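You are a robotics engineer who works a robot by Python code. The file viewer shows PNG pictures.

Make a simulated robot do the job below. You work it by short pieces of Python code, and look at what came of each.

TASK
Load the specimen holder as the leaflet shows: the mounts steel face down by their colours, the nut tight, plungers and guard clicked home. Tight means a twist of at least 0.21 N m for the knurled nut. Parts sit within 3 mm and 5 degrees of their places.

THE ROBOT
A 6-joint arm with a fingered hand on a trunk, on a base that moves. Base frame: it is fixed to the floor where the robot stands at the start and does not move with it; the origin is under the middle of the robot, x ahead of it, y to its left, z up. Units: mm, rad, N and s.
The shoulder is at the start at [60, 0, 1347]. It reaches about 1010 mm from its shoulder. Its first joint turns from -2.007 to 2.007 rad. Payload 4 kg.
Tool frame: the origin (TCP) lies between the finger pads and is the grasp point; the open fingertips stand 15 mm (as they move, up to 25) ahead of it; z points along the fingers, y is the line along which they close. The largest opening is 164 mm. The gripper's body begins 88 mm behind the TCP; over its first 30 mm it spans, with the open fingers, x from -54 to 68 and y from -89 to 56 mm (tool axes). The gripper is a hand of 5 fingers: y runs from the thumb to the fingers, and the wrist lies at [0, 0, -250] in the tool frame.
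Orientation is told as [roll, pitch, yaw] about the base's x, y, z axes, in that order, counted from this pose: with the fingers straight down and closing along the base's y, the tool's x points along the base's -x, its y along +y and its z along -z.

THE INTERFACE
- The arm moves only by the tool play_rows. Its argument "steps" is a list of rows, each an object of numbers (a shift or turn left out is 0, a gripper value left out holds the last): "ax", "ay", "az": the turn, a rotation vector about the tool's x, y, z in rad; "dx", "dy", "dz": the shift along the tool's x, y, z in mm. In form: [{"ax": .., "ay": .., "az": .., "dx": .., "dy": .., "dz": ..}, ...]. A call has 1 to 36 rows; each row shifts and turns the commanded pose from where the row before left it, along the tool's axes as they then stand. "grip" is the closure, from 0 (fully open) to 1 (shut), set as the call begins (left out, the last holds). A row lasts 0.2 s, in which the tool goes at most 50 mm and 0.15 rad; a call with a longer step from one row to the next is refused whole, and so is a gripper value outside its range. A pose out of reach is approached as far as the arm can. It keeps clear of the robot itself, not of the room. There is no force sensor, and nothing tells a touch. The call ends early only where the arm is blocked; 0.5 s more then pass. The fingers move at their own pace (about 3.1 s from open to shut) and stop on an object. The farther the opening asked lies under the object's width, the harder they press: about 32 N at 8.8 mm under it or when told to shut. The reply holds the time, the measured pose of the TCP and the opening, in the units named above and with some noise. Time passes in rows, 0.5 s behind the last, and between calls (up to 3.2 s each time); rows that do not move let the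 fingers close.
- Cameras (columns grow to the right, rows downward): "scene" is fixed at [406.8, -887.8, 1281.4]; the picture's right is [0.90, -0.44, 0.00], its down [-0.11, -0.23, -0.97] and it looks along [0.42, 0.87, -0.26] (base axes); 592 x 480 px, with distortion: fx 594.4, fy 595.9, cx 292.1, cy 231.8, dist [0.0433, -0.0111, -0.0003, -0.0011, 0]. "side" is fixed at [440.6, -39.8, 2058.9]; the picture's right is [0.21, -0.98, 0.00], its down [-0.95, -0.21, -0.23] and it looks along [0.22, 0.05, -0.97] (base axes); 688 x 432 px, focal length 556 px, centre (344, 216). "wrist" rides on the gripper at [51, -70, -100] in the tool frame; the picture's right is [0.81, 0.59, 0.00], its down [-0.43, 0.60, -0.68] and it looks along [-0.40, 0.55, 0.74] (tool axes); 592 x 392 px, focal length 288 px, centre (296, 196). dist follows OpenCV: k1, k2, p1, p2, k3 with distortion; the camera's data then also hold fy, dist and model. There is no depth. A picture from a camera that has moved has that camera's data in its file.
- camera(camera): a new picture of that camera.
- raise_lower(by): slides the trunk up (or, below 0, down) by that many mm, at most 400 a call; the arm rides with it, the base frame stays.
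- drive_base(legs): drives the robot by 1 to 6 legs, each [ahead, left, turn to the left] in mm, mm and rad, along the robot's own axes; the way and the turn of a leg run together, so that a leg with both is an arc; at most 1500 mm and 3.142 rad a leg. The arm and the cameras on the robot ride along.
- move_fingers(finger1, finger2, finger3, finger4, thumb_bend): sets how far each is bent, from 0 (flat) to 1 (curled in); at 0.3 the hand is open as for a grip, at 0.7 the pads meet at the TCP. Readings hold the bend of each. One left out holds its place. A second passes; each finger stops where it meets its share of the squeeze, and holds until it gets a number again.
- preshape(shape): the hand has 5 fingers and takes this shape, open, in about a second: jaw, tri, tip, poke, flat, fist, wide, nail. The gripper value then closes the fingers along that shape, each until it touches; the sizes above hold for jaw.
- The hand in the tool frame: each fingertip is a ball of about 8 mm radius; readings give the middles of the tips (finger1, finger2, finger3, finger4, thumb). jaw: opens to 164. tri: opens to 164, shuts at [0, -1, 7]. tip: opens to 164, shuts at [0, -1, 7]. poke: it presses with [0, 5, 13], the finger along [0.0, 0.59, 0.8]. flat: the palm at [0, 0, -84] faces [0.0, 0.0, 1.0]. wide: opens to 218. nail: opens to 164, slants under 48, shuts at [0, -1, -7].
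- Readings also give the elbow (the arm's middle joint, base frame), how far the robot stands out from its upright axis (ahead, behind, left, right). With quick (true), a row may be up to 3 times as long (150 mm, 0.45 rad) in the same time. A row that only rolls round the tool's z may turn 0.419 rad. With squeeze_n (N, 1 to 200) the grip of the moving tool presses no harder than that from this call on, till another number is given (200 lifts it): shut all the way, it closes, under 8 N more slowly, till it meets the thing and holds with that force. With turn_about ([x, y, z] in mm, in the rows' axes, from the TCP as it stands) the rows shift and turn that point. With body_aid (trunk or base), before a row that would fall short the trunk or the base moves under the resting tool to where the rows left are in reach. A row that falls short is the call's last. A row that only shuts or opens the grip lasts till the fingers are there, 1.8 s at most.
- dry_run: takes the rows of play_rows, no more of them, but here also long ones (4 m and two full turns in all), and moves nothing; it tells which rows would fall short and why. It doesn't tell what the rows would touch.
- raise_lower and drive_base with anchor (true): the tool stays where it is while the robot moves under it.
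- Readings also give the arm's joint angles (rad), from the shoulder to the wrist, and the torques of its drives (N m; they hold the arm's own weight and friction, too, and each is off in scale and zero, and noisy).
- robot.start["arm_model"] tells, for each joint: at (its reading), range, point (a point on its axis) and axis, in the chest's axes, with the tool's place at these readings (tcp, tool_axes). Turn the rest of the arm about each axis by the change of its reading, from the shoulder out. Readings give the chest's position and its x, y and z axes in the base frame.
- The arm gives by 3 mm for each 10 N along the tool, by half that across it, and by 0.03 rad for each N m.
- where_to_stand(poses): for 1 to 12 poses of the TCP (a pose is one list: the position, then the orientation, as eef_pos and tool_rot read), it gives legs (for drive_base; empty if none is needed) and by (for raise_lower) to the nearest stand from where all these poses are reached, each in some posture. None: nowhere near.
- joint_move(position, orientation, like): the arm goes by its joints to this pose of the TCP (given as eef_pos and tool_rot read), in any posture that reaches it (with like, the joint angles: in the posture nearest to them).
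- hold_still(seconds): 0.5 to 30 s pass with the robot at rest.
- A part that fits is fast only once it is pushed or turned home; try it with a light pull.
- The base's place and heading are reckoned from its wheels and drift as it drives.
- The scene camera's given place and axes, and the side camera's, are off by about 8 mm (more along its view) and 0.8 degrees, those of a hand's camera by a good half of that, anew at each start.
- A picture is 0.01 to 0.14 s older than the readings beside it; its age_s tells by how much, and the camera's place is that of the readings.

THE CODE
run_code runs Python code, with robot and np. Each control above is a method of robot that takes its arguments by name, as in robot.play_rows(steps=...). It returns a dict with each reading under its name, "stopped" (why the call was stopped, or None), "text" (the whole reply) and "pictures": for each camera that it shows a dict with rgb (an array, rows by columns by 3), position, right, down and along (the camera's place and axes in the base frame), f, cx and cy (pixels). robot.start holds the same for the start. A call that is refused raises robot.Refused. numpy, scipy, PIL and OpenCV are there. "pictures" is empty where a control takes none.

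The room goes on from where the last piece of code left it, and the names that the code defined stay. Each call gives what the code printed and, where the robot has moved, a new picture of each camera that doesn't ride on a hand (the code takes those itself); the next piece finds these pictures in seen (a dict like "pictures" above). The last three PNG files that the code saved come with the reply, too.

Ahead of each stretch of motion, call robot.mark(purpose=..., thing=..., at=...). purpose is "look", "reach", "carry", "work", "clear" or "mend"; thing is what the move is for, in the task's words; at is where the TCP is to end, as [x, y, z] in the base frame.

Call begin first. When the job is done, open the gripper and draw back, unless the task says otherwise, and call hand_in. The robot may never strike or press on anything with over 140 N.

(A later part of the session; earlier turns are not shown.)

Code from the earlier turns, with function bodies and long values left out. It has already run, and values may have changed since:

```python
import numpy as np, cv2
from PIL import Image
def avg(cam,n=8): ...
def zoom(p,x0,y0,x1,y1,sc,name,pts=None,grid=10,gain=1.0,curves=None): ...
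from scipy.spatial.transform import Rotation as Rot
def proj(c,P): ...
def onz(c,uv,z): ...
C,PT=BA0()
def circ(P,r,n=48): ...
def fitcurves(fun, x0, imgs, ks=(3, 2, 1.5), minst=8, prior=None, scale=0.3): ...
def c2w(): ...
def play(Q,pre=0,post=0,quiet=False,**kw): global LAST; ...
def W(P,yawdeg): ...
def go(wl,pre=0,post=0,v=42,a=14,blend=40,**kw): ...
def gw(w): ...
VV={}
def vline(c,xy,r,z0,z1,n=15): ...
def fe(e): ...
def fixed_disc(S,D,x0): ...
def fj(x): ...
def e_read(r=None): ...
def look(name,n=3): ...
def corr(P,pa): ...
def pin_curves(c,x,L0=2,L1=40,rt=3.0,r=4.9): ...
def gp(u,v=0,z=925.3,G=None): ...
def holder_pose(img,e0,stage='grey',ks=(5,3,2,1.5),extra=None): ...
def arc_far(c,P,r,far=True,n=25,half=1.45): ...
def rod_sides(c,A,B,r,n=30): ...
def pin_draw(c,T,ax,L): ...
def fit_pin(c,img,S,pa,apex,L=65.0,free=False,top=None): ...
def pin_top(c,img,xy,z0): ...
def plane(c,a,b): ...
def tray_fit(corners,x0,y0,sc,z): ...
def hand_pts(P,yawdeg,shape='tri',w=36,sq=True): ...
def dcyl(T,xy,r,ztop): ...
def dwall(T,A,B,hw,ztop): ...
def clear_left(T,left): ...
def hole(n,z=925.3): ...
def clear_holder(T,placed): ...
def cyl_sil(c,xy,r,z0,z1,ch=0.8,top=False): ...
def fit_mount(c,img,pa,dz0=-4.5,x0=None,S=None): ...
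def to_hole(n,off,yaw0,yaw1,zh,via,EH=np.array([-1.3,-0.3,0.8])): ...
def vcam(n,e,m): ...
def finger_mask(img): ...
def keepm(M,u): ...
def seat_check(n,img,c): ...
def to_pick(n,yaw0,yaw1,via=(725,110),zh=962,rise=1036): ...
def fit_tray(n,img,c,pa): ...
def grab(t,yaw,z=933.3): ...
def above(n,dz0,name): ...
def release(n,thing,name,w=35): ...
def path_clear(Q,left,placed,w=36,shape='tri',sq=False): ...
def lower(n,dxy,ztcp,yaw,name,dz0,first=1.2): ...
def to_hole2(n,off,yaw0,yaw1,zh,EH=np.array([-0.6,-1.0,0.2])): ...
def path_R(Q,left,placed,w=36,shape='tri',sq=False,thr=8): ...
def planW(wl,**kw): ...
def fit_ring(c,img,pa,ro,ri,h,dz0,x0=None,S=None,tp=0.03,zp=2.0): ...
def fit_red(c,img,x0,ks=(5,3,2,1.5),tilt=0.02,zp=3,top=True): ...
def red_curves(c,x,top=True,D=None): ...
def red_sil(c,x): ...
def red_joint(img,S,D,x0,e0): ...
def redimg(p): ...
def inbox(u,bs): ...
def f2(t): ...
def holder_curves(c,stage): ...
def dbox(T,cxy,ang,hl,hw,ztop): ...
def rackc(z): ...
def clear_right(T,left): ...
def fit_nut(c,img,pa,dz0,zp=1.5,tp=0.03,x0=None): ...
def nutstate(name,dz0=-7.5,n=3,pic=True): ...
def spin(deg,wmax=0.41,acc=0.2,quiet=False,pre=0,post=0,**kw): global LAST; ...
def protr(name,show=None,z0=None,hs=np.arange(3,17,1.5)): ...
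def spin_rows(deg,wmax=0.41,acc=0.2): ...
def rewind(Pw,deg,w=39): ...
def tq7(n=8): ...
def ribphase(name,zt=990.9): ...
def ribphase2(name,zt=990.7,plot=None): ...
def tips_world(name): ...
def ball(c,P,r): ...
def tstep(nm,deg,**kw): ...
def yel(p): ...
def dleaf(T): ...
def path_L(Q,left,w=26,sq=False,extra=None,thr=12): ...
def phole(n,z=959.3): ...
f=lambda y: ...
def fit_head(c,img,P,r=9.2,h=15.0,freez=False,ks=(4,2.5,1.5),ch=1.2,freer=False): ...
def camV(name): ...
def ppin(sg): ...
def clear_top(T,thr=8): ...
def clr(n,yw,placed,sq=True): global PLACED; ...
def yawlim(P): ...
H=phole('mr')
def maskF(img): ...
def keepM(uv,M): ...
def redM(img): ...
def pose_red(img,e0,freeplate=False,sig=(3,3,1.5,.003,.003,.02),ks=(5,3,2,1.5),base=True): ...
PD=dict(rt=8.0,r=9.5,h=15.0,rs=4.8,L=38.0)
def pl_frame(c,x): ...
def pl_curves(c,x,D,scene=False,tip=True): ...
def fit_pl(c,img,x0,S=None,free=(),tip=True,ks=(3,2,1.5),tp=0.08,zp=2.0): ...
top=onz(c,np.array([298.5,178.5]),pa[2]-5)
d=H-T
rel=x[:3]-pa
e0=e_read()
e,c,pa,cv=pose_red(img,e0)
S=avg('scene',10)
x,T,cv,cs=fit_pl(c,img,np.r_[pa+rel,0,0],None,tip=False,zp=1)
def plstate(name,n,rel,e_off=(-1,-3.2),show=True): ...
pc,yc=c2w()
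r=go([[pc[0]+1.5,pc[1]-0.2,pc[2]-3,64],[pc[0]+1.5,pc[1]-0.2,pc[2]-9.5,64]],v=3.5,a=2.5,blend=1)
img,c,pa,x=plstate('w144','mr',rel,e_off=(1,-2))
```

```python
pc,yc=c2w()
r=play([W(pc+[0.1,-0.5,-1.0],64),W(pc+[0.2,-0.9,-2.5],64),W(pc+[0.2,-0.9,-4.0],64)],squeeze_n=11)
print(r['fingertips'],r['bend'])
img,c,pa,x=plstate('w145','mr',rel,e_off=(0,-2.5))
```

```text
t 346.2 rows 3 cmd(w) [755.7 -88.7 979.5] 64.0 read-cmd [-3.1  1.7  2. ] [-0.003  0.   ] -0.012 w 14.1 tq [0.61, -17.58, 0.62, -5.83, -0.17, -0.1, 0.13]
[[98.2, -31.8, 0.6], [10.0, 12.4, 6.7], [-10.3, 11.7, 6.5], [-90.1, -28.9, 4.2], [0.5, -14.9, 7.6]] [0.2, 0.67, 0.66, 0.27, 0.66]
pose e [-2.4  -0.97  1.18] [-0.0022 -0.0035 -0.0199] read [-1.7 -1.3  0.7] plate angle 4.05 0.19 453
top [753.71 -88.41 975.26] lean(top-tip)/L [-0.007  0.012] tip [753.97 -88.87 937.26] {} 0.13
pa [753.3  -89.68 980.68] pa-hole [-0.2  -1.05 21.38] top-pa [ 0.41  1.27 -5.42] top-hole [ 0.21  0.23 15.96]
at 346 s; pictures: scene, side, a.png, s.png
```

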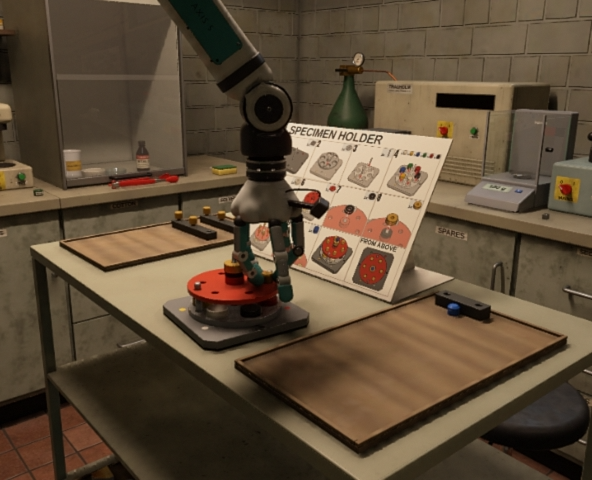

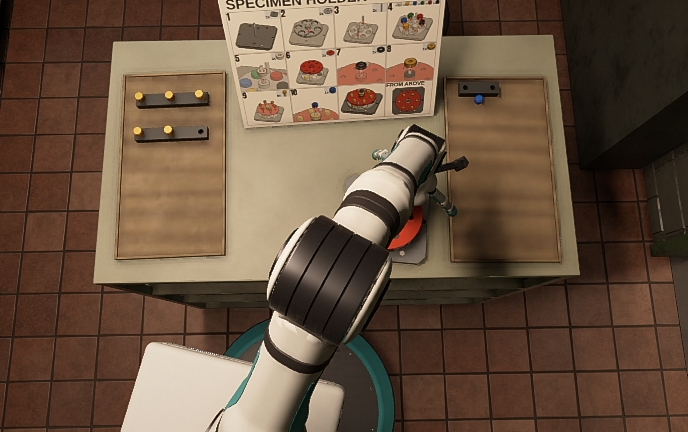

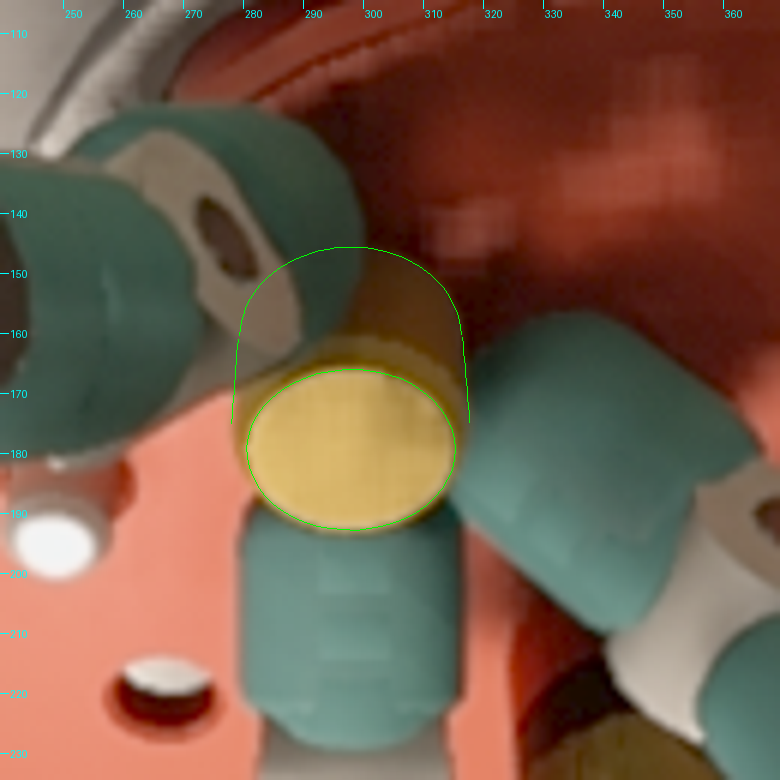

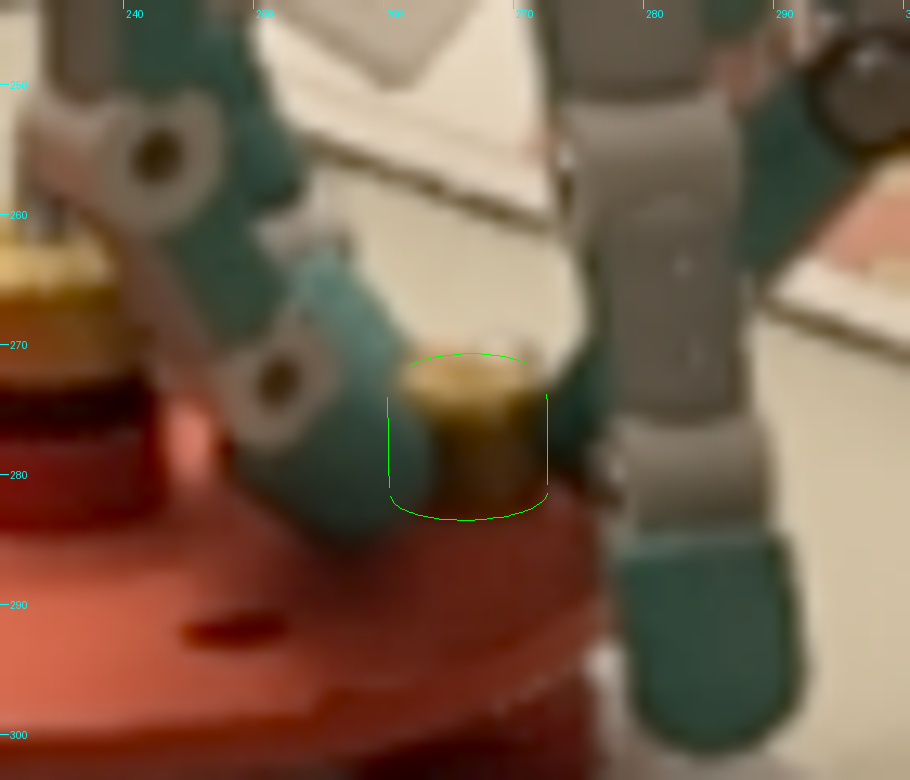

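```python
pc,yc=c2w()
r=play([W(pc+[0,0,2.0],64),W(pc+[0,0,4.5],64)])
print(r['fingertips'],r['bend'])
img,c,pa,x=plstate('w146','mr',rel,e_off=(-0.5,-2.3))
```

```text
t 347.1 rows 2 cmd(w) [755.7 -88.7 984. ] 64.0 read-cmd [-4.7  0.8 -0.3] [-0.003  0.002] -0.012 w 13.8 tq [0.33, -19.11, 0.58, -6.42, -0.17, -0.09, 0.19]
[[90.2, -29.1, 4.9], [10.0, 12.4, 6.7], [-8.2, 13.4, 6.7], [-89.2, -28.6, 5.0], [0.5, -14.9, 7.6]] [0.27, 0.67, 0.66, 0.27, 0.67]
pose e [-3.21 -1.46 -0.54] [ 0.0013 -0.0014 -0.0197] read [-3.8 -2.  -1.6] plate angle 4.05 0.25 460
top [752.79 -89.06 978.15] lean(top-tip)/L [-0.005  0.012] tip [752.99 -89.51 940.15] {} 0.1
pa [752.5  -90.17 983.46] pa-hole [-1.   -1.53 24.16] top-pa [ 0.29  1.11 -5.31] top-hole [-0.71 -0.42 18.85]
at 347 s; pictures: scene, side, a.png, s.png
```

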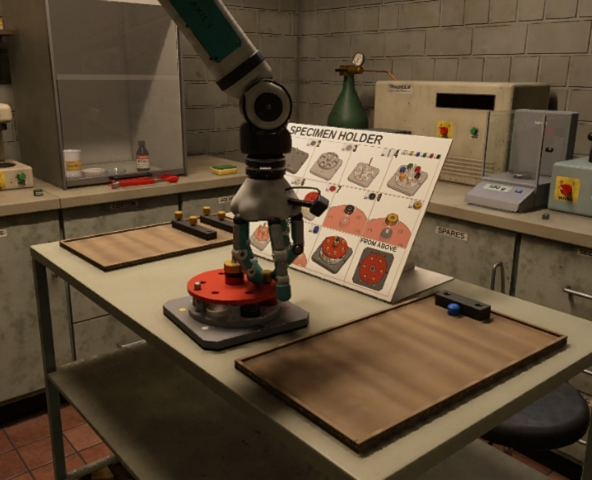

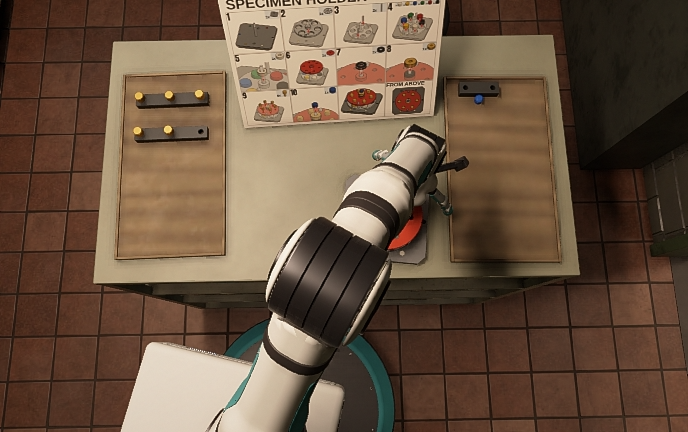

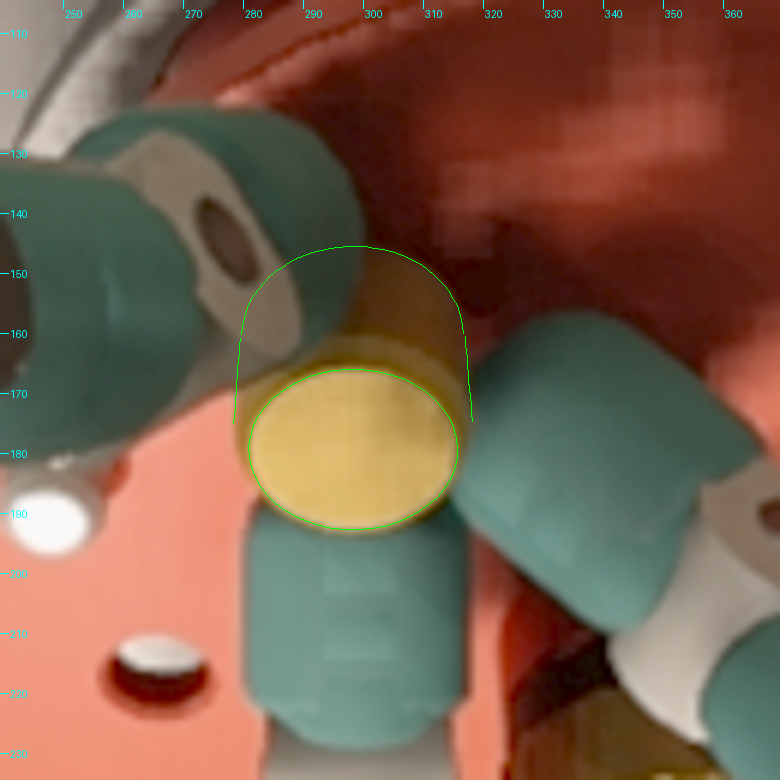

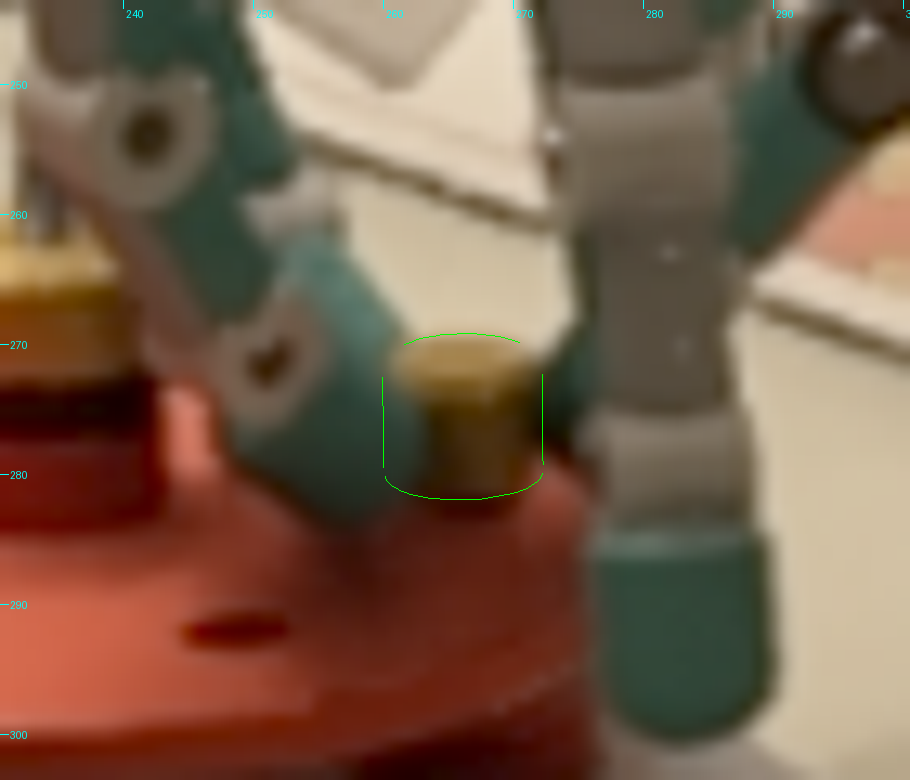

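```python
pc,yc=c2w(); d=H-pa
robot.mark(purpose='reach',thing='brass plunger',at=[float(H[0]),float(H[1]),1000.])
r=play([W(pc+[0,0,-1.5],64),W(pc+[0.3,0.3,-1.5],64),W(pc+[0.5,0.5,6],64),W(pc+[0.6,0.6,14],64),W(pc+[0.6,0.6,17],64)],grip=gw(24))
print(r['fingertips'],r['bend'])
img,c,pa=look('w147',5); e0=e_read(); e0[:2]+=(0,-2.3); e0[5]=-0.015
e,c,pa,cv=pose_red(img,e0); VV['w147']['e']=e
S=avg('scene',10)
def head_z(c,img,n,z0=975,S=None):
    H=phole(n); Mf=maskF(img)
    def f(y):
        L=pl_curves(c,np.r_[y,0,0],PD,tip=False); out=[(0,u,None if i==0 else keepM(u,Mf),None) for i,u in enumerate(L)]
        if S is not None: out+=[(1,pl_curves(C['scene'],np.r_[y,0,0],PD,True,False)[0],None,None)]
        return out
    y,inf=fitcurves(f,[H[0],H[1],z0],[img]+([S] if S is not None else []),ks=(4,2.5,1.5),minst=5,prior=lambda y:(y[:2]-H[:2])/0.25)
    print(n,'top-hole',(y-H).round(2),inf['med']); return y,[q[1] for q in f(y) if q[0]==0]
y,cv=head_z(c,img,'mr'); print('pa-hole',(pa-H).round(2))
u=proj(C['scene'],H[None])[0].astype(int)
zoom(img,240,95,370,225,6,'a.png',curves=cv,gain=1.8); zoom(S,u[0]-35,u[1]-38,u[0]+35,u[1]+22,13,'s.png',gain=1.6,curves=pl_curves(C['scene'],np.r_[y,0,0],PD,True,False))
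```

```text
t 348.6 rows 5 cmd(w) [ 756.3  -88.1 1001. ] 64.0 read-cmd [-5.1  1.2  0.2] [-0.003  0.002] -0.012 w 24.5 tq [-0.06, -18.92, 0.48, -6.46, -0.13, -0.14, 0.19]
[[109.3, -36.3, -7.5], [12.5, 16.6, 7.1], [-11.6, 15.9, 5.9], [-108.2, -34.1, -7.4], [-0.1, -20.4, 6.1]] [0.09, 0.64, 0.64, 0.1, 0.64]
pose e [-3.47 -1.92 -0.39] [-0.0015 -0.0017 -0.0202] read [-3.7 -1.6 -1.1] plate angle 4.05 0.22 513
mr top-hole [-0.65 -0.02 14.19] 0.13
pa-hole [-0.66 -1.39 41.31]
at 349 s; pictures: scene, side, a.png, s.png
```

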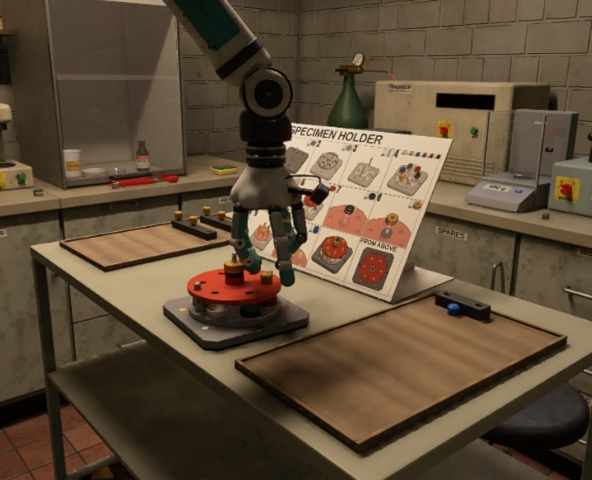

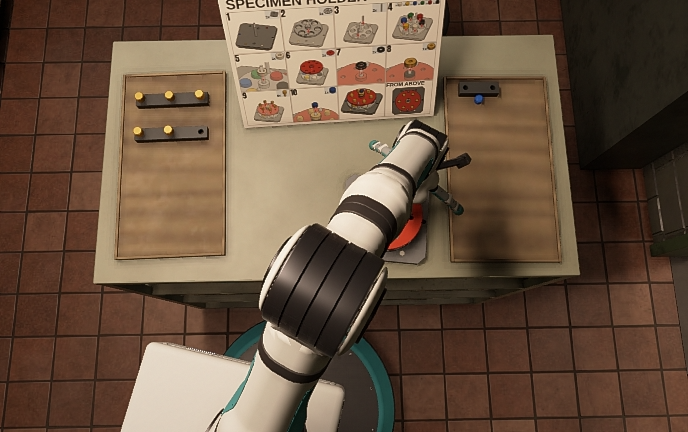

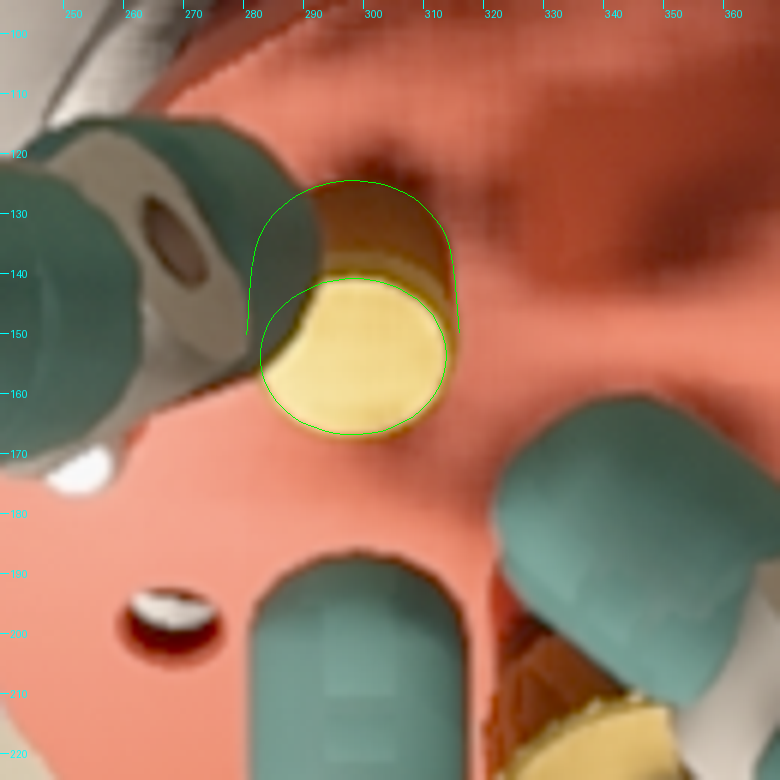

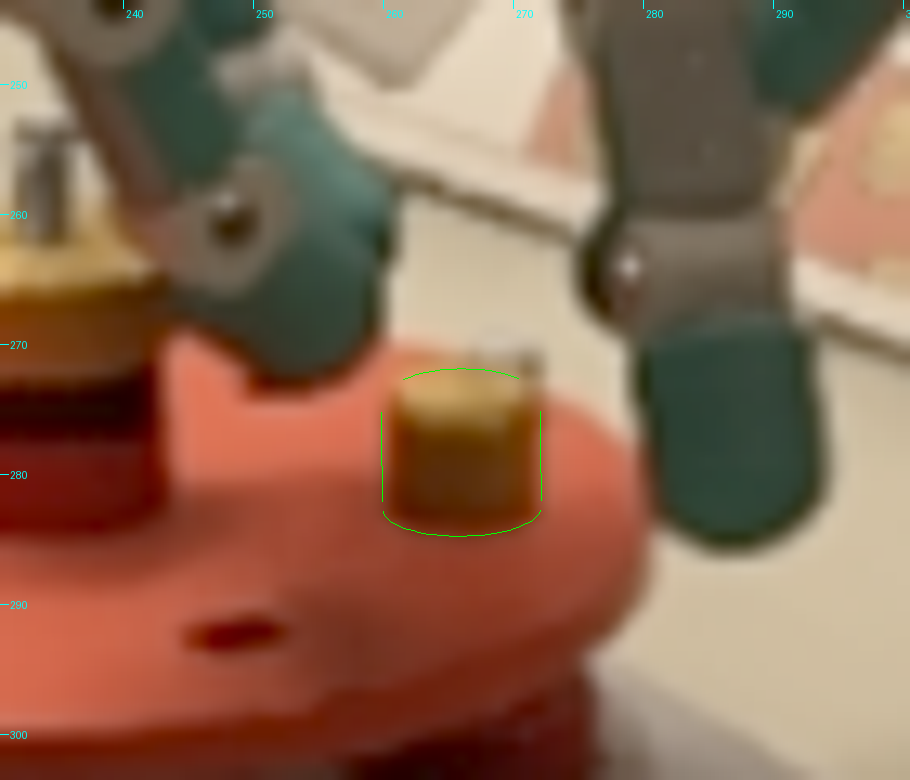

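```python
S_before=avg('scene',20); y_before=y.copy()
pc,yc=c2w()
robot.mark(purpose='work',thing='brass plunger',at=[float(H[0]),float(H[1]),994.])
P=pc+[0.3,0.4,0]
r=play([W(P,64),W(P,64),W(P+[0,0,-2],64),W(P+[0,0,-5],64),W(P+[0,0,-8],64),W(P+[0,0,-10],64)],grip=1.0,squeeze_n=25)
print(r['fingertips'],r['bend'])
def press_state(name,n):
    H=phole(n); img,c,pa=look(name,4); e0=e_read(); e0[:2]+=(0,-2.3); e0[5]=-0.015
    e,c,pa,cv=pose_red(img,e0); VV[name]['e']=e; print('pa-hole',(pa-H).round(2))
    S=avg('scene',10); u=proj(C['scene'],H[None])[0].astype(int)
    zoom(img,240,95,370,225,6,'a.png',gain=1.8,curves=pl_curves(c,np.r_[H+[0,0,14.2],0,0],PD,tip=False)); zoom(S,u[0]-35,u[1]-38,u[0]+35,u[1]+22,13,'s.png',gain=1.6)
    return img,c,pa,S
img,c,pa,S=press_state('w148','mr')
```

```text
t 351.1 rows 6 cmd(w) [756.6 -87.7 991. ] 64.0 read-cmd [-4.5  0.7  6.7] [-0.003  0.002] -0.012 w 0.0 tq [-0.03, -12.95, 0.51, -4.82, -0.16, -1.3, 0.22]
[[96.8, -30.8, 1.9], [5.8, -1.1, 8.9], [-5.4, -0.3, 9.0], [-93.3, -30.0, 3.3], [-0.6, -4.0, 4.8]] [0.19, 0.69, 0.68, 0.24, 0.7]
pose e [-3.32 -2.01  6.1 ] [ 0.0056 -0.0048 -0.0223] read [-3.1 -2.1  5.4] plate angle 4.05 0.28 473
pa-hole [-0.22 -1.08 37.8 ]
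at 351 s; pictures: scene, side, a.png, s.png
```

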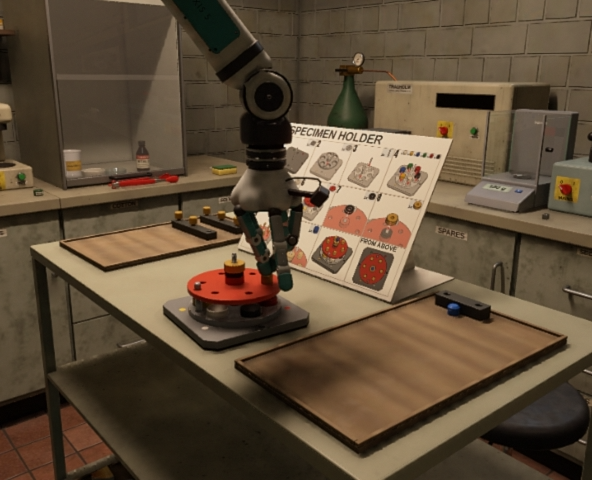

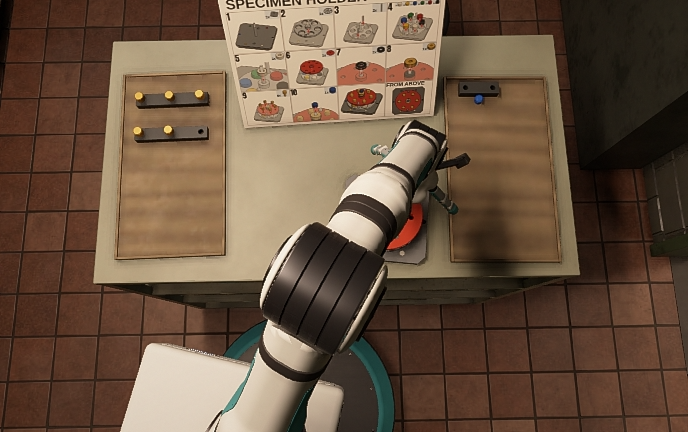

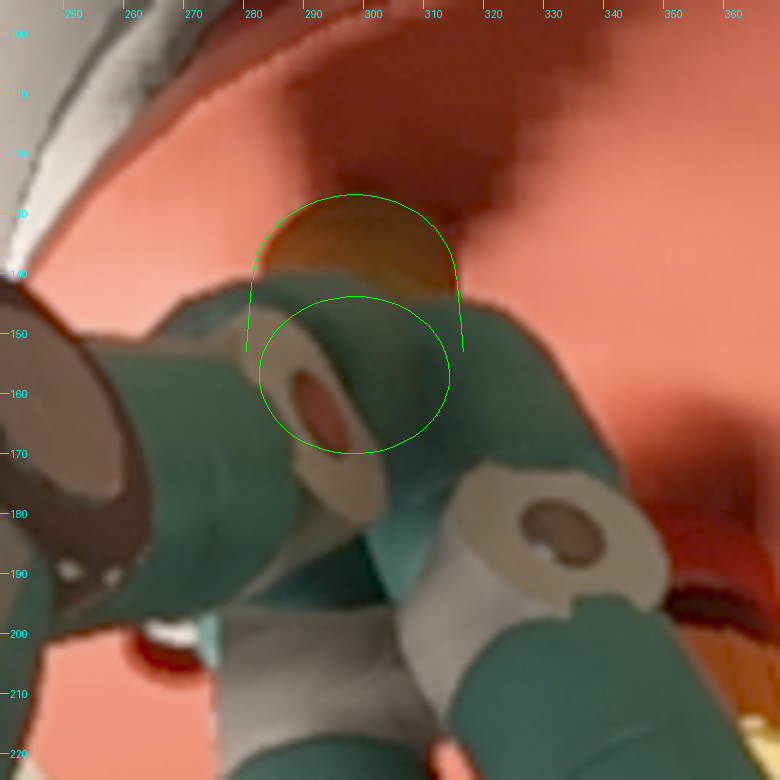

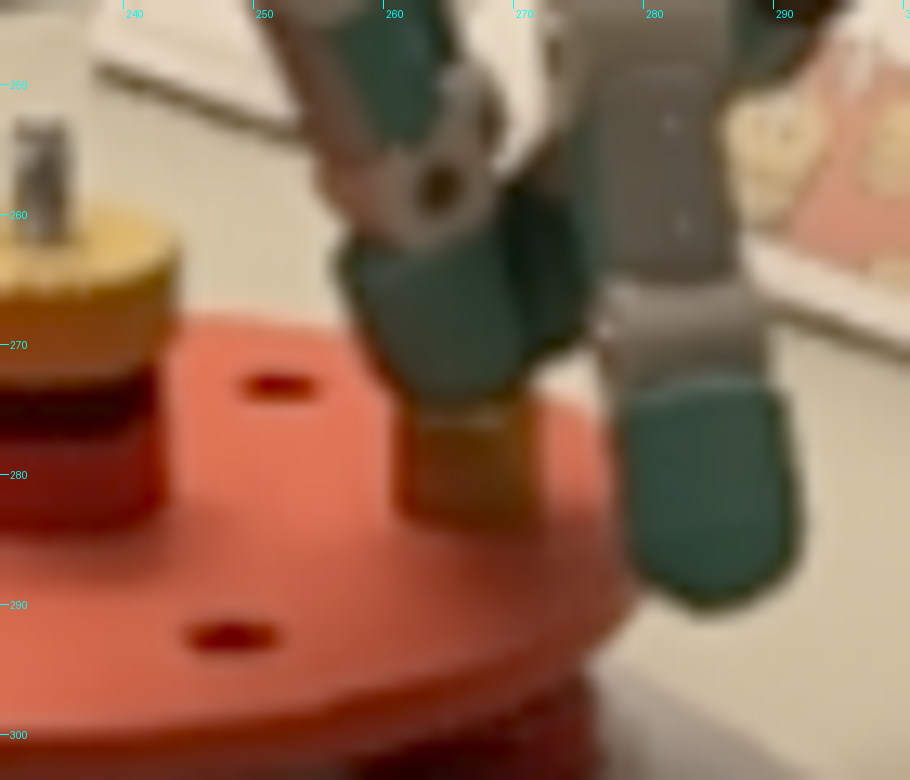

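```python
S_p1=S; pa_p1=pa.copy()
pc,yc=c2w()
r=play([W(pc+[0,0,-2],64),W(pc+[0,0,-4],64)])
print(r['fingertips'],r['bend'])
img,c,pa,S=press_state('w149','mr')
a=np.hstack([q['rgb'][262:304,245:287] for q in (S_before,S_p1,S)]).astype(float)
Image.fromarray((255*(a/255)**(1/1.7)).astype(np.uint8)).resize((126*12,42*12),Image.BICUBIC).save('cmp.png')
for q in (S_before,S_p1,S): print(q['rgb'][270:288,264:269].astype(float).mean(1)[:,1].round().astype(int), q['rgb'][296:308,238:246].astype(float).mean(1)[:,0].round().astype(int))
```

```text
t 351.7 rows 2 cmd(w) [756.6 -87.7 987. ] 64.0 read-cmd [-4.6  1.  10.6] [-0.004  0.004] -0.012 w 0.0 tq [0.46, -9.24, 0.64, -2.46, 0.04, -1.38, 0.16]
[[95.2, -31.1, 3.1], [5.8, -1.1, 8.9], [-5.4, -0.3, 9.0], [-89.5, -29.6, 4.7], [-0.6, -4.0, 4.8]] [0.2, 0.69, 0.69, 0.27, 0.7]
pose e [-3.41 -1.78 10.04] [ 0.0047 -0.0056 -0.0234] read [-3.2 -1.8  9.3] plate angle 4.05 0.26 436
pa-hole [-0.31 -0.85 37.74]
[154 115 108 117 114  85  53  26  18  18  18  17  15  11  13  24  28  27] [157 154 147 123  84  65  60  54  44  32  24  22]
[26 26 25 23 17 21 28 17 15 15 15 15 13  9 10 18 21 19] [176 173 166 140  93  68  62  57  45  31  23  19]
[25 25 24 21 18 21 28 16 14 14 15 15 13  9 10 18 20 20] [175 172 165 139  92  67  62  57  44  31  23  19]
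at 352 s; pictures: scene, side, a.png, s.png, cmp.png
```

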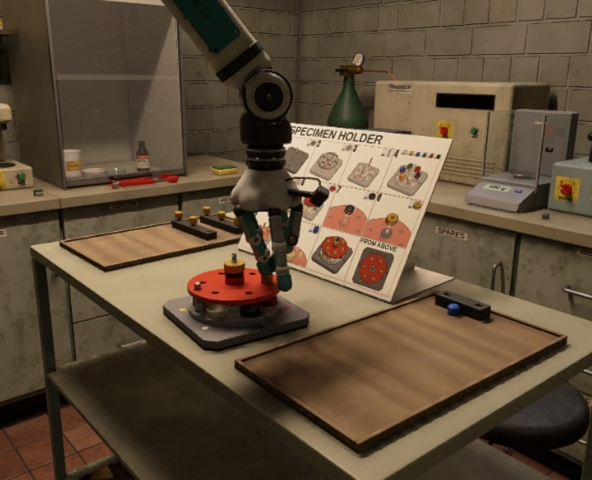

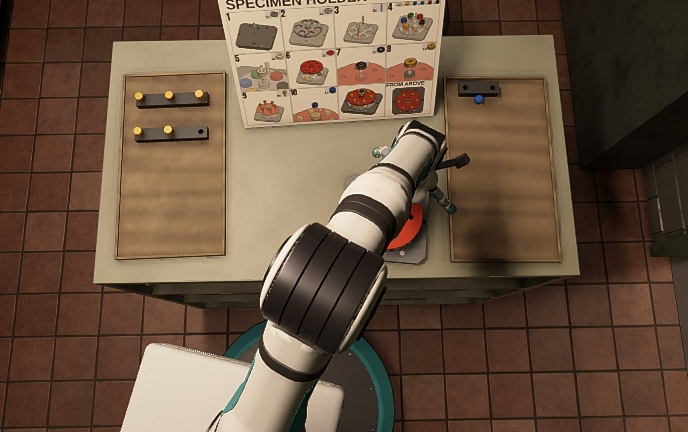

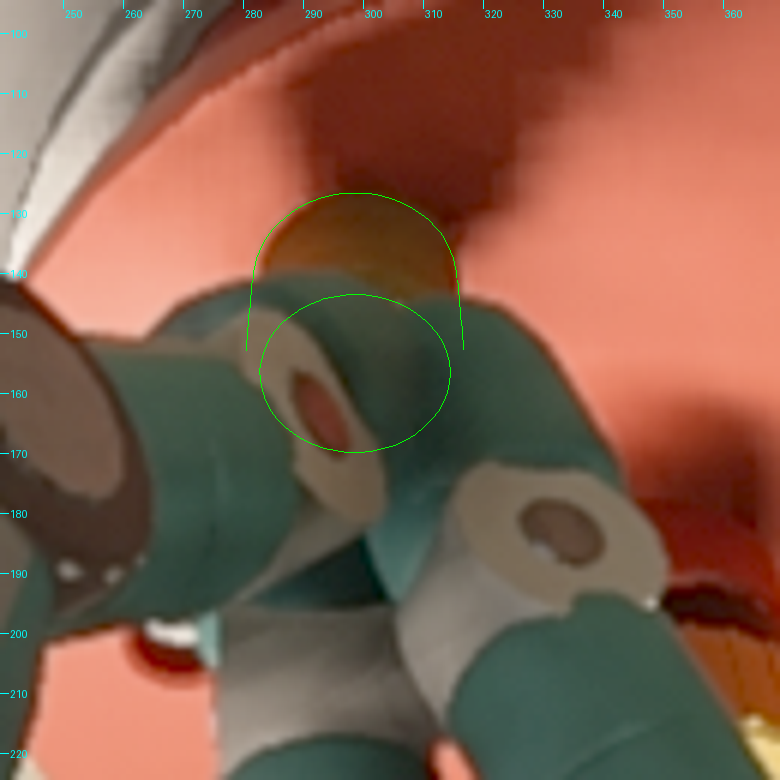

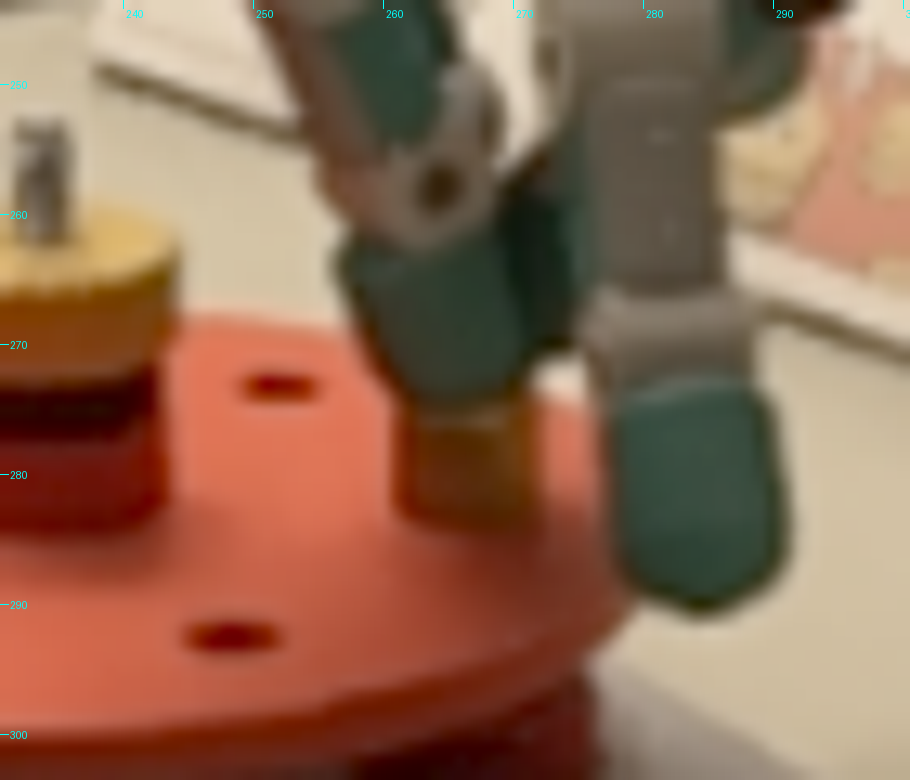

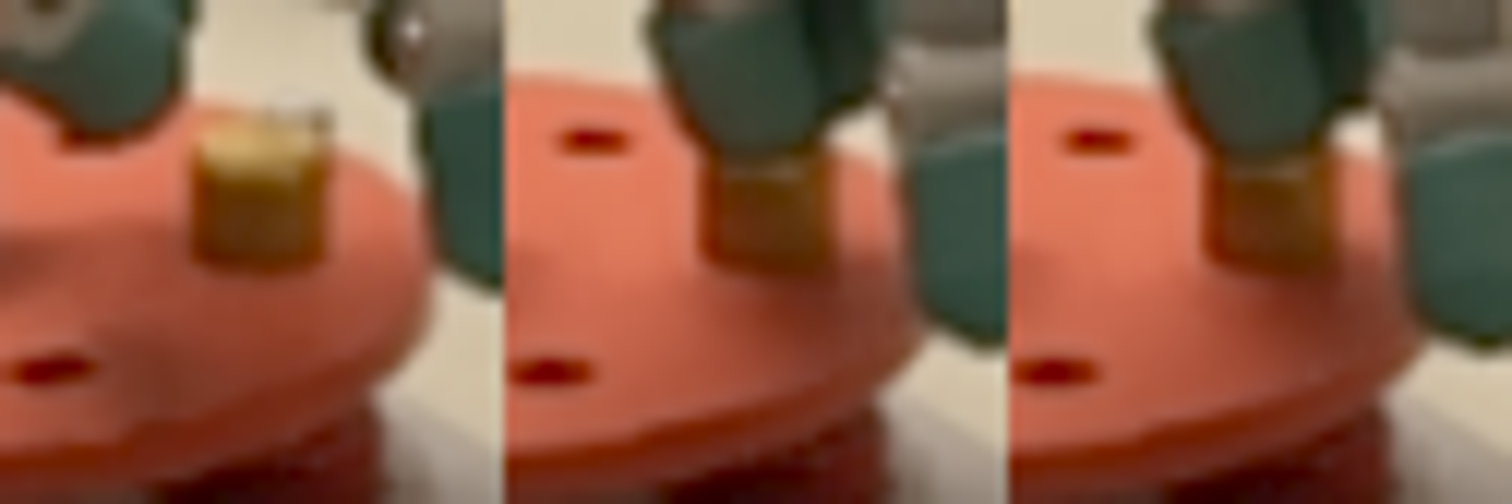

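```python
pc,yc=c2w()
robot.mark(purpose='clear',thing='brass plunger',at=[float(H[0]),float(H[1]),1000.])
r=play([W(pc+[0,0,6],64),W(pc+[0,0,13.5],64)],quiet=True)
pc,yc=c2w(); r=play([W(pc,64)],grip=gw(25))
img,c,pa=look('w150',6); e0=e_read(); e0[:2]+=(0,-2.3); e0[5]=-0.015
e,c,pa,cv=pose_red(img,e0); VV['w150']['e']=e
y,cv=head_z(c,img,'mr'); print('pa-hole',(pa-H).round(2),'before',(y_before-H).round(2))
S=avg('scene',20)
a=np.hstack([q['rgb'][262:304,245:287] for q in (S_before,S)]).astype(float)
Image.fromarray((255*(a/255)**(1/1.7)).astype(np.uint8)).resize((84*14,42*14),Image.BICUBIC).save('cmp.png')
for q in (S_before,S): print(q['rgb'][268:288,263:267].astype(float).mean(1)[:,1].round().astype(int))
zoom(img,240,95,370,225,6,'a.png',curves=cv,gain=1.8)
```

```text
t 353.9 rows 1 cmd(w) [ 756.6  -87.7 1000.5] 64.0 read-cmd [-4.9  2.4  0.9] [0.001 0.004] -0.013 w 24.8 tq [0.24, -18.87, 0.51, -6.38, -0.14, -0.17, 0.18]
pose e [-3.84 -0.54  0.32] [-0.0017  0.0013 -0.0199] read [-3.5 -0.4 -0.4] plate angle 4.05 0.25 517
mr top-hole [9.000e-02 1.000e-02 1.481e+01] 0.14
pa-hole [-0.74  0.39 41.52] before [-0.65 -0.02 14.19]
[170 168 148 108 109 122 120  87  50  24  16  16  16  15  13   9  14  25
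  28  26]
[169 167 147 110 114 125 117  75  43  21  15  15  14  14  12   8  14  26
  28  27]
at 354 s; pictures: scene, side, cmp.png, a.png
```

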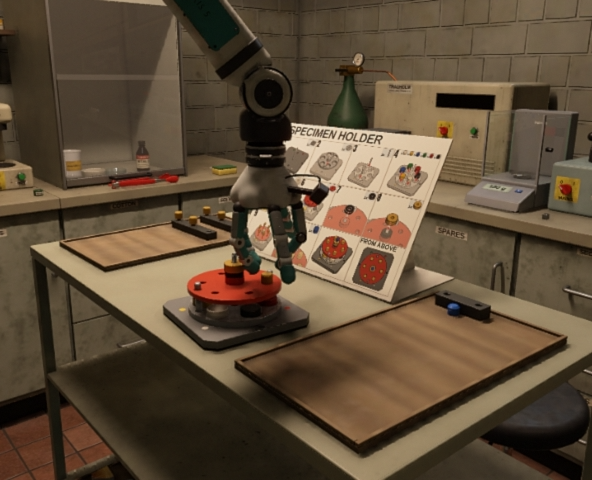

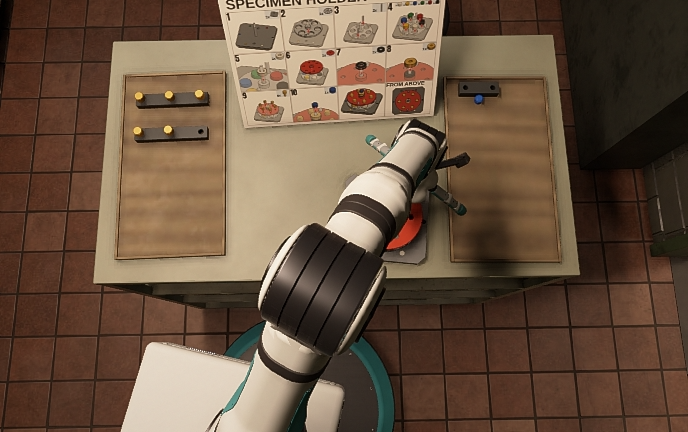

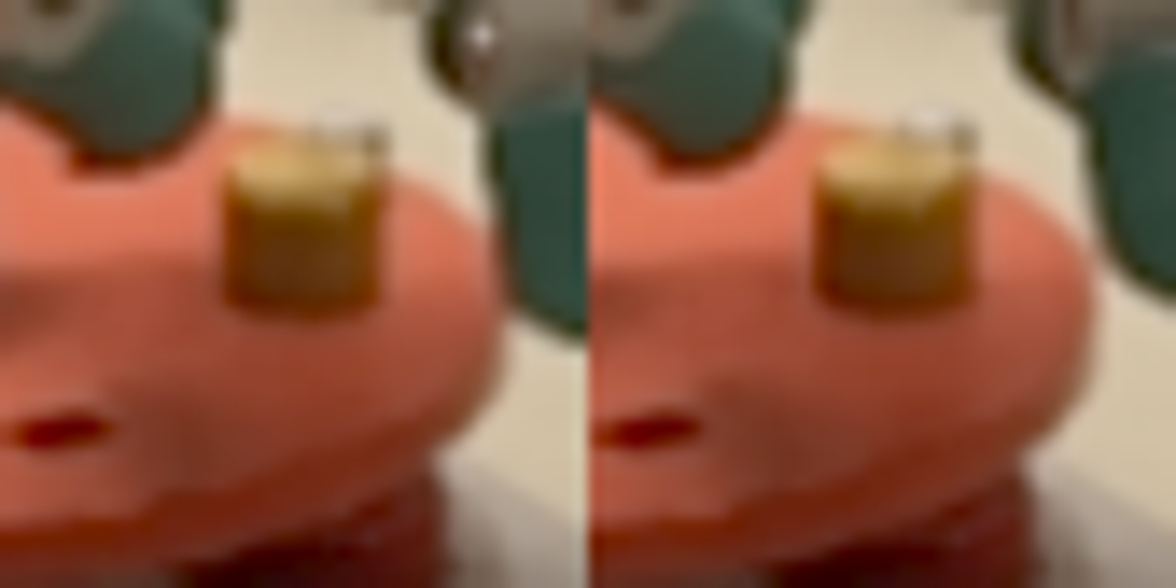

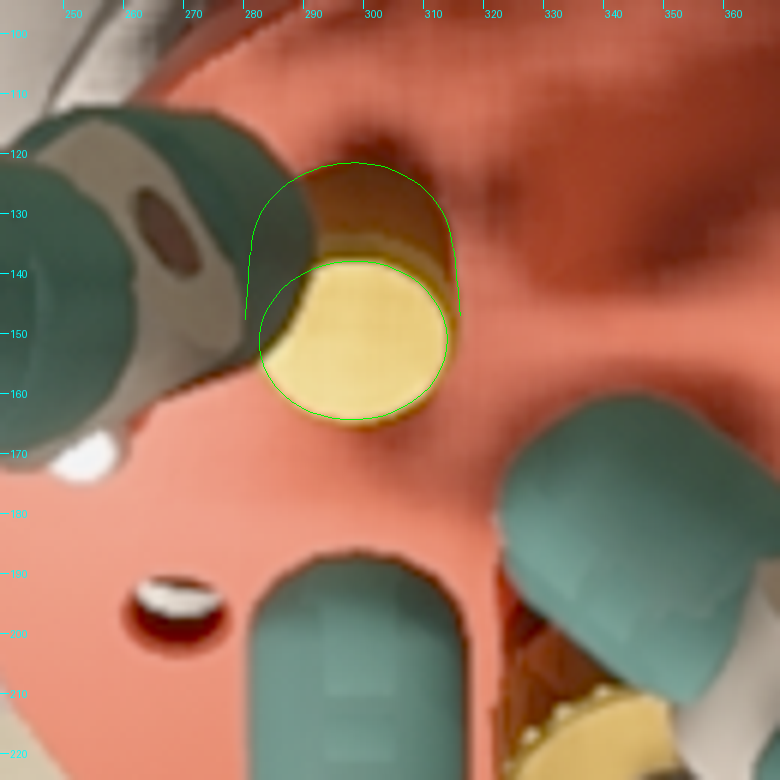

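```python
pc,yc=c2w(); d=H-pa
robot.mark(purpose='work',thing='brass plunger',at=[float(H[0]),float(H[1]),982.])
P=pc+[0.6,-1.2,0]
r=go([[P[0],P[1],P[2]-5,64],[P[0],P[1],P[2]-18.2,64]],v=7,a=4,blend=2)
img,c,pa,S=press_state('w151','mr')
pc,yc=c2w()
r=play([W(pc,64)],post=1,grip=1.0,squeeze_n=8)
img,c,pa,x=plstate('w152','mr',np.array([0.3,1.1,974.1-pa[2]]),e_off=(0,-2.3),show=False)
r=play([W(pc+[0,0,2],64),W(pc+[0,0,4],64)])
img,c,pa,x=plstate('w153','mr',np.array([0.3,1.1,975-pa[2]-2]),e_off=(0,-2.3))
```

```text
t 355.2 rows 5 cmd(w) [757.2 -88.9 982.3] 64.0 read-cmd [-6.3  0.7  0. ] [0.001 0.004] -0.013 w 24.9 tq [0.31, -18.96, 0.47, -6.32, -0.13, -0.26, 0.23]
pose e [-5.34 -1.45  0.96] [-0.      0.0003 -0.02  ] read [-4.9 -2.1 -1.3] plate angle 4.05 0.19 468
pa-hole [-1.64 -1.72 23.96]
t 356.5 rows 2 cmd(w) [757.2 -88.9 982.3] 64.0 read-cmd [-6.   0.8 -0.2] [0.001 0.004] -0.013 w 14.2 tq [-0.27, -18.89, 0.48, -6.34, 0.07, -0.38, 0.16]
pose e [-4.93 -1.31  0.12] [-0.0014  0.001  -0.02  ] read [-4.6 -2.  -1.5] plate angle 4.05 0.2 471
top [753.37 -88.34 973.91] lean(top-tip)/L [0.005 0.006] tip [753.17 -88.55 935.91] {} 0.15
pa [752.28 -90.21 982.42] pa-hole [-1.22 -1.58 23.12] top-pa [ 1.09  1.87 -8.52] top-hole [-0.13  0.29 14.61]
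t 357.4 rows 2 cmd(w) [757.2 -88.9 986.3] 64.0 read-cmd [-5.2 -0.   0.5] [0.    0.004] -0.013 w 12.7 tq [0.57, -19.54, 0.54, -6.1, -0.08, -0.09, 0.15]
pose e [-4.02 -1.4   0.91] [-0.0014  0.0012 -0.0195] read [-3.8 -2.8 -0.8] plate angle 4.05 0.22 458
top [754.9  -88.43 978.11] lean(top-tip)/L [ 0.062 -0.002] tip [752.54 -88.36 940.19] {} 0.14
pa [753.18 -90.31 987.21] pa-hole [-0.32 -1.67 27.91] top-pa [ 1.72  1.88 -9.1 ] top-hole [ 1.4   0.21 18.81]
at 358 s; pictures: scene, side, a.png, s.png
```

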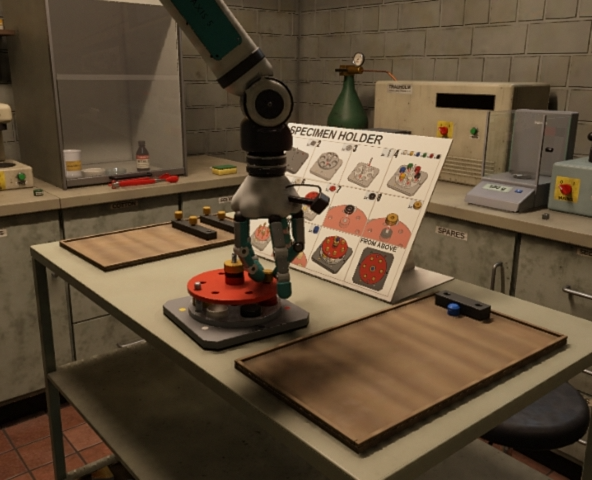

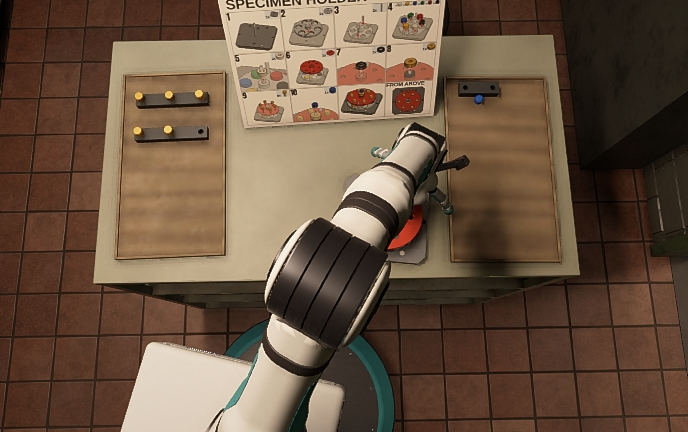

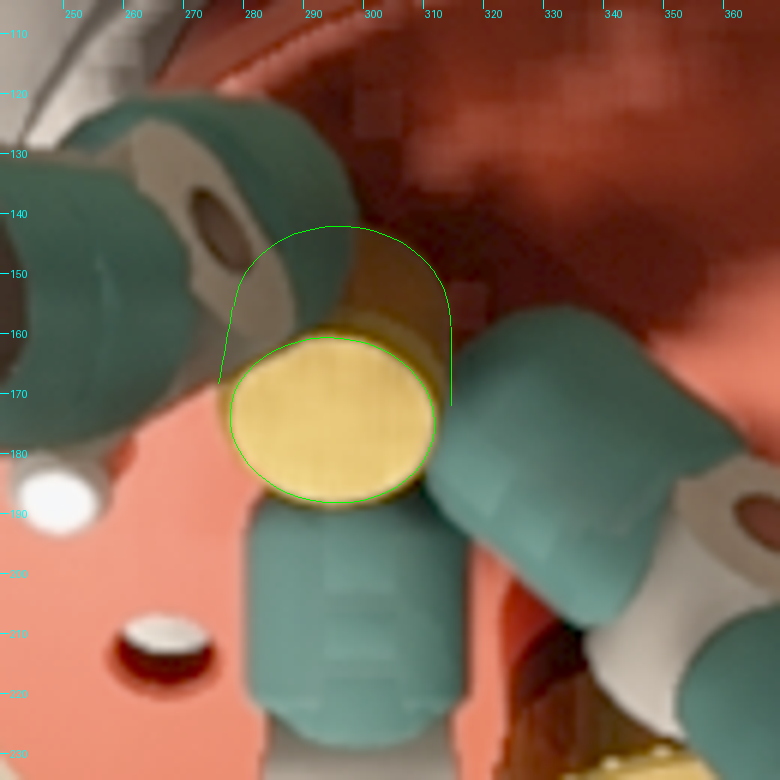

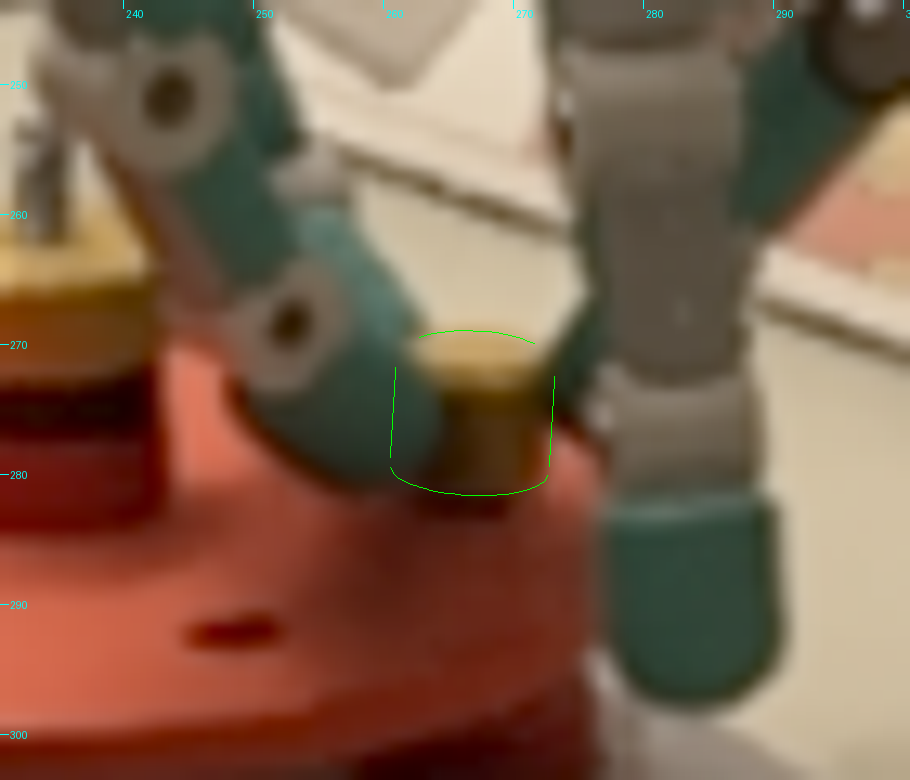

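```python
pc,yc=c2w()
r=play([W(pc+[-0.5,0,-2],64),W(pc+[-0.5,0,-4],64),W(pc+[-0.5,0,-6],64),W(pc+[-0.5,0,-8],64)],squeeze_n=12)
print(r['fingertips'],r['bend'])
img,c,pa,x=plstate('w154','mr',np.array([1.2,1.6,-8.6]),e_off=(0,-2))
```

```text
t 358.7 rows 4 cmd(w) [756.7 -88.9 978.3] 64.0 read-cmd [-5.8  2.1  3.8] [-0.004  0.001] -0.012 w 14.8 tq [0.4, -15.09, 0.63, -5.28, -0.05, -0.69, 0.16]
[[89.4, -28.9, 5.0], [7.3, 10.9, 5.8], [-8.9, 14.0, 6.9], [-90.0, -28.5, 4.9], [-0.2, -14.3, 5.1]] [0.27, 0.68, 0.66, 0.27, 0.66]
pose e [-3.95 -1.14  3.18] [-0.002  -0.0042 -0.0213] read [-4.4 -0.4  2.5] plate angle 4.05 0.25 459
top [753.6  -87.63 973.34] lean(top-tip)/L [0.01  0.004] tip [753.21 -87.79 935.35] {} 0.13
pa [752.76 -90.05 981.48] pa-hole [-0.74 -1.41 22.18] top-pa [ 0.85  2.42 -8.14] top-hole [ 0.1   1.01 14.04]
at 359 s; pictures: scene, side, a.png, s.png
```

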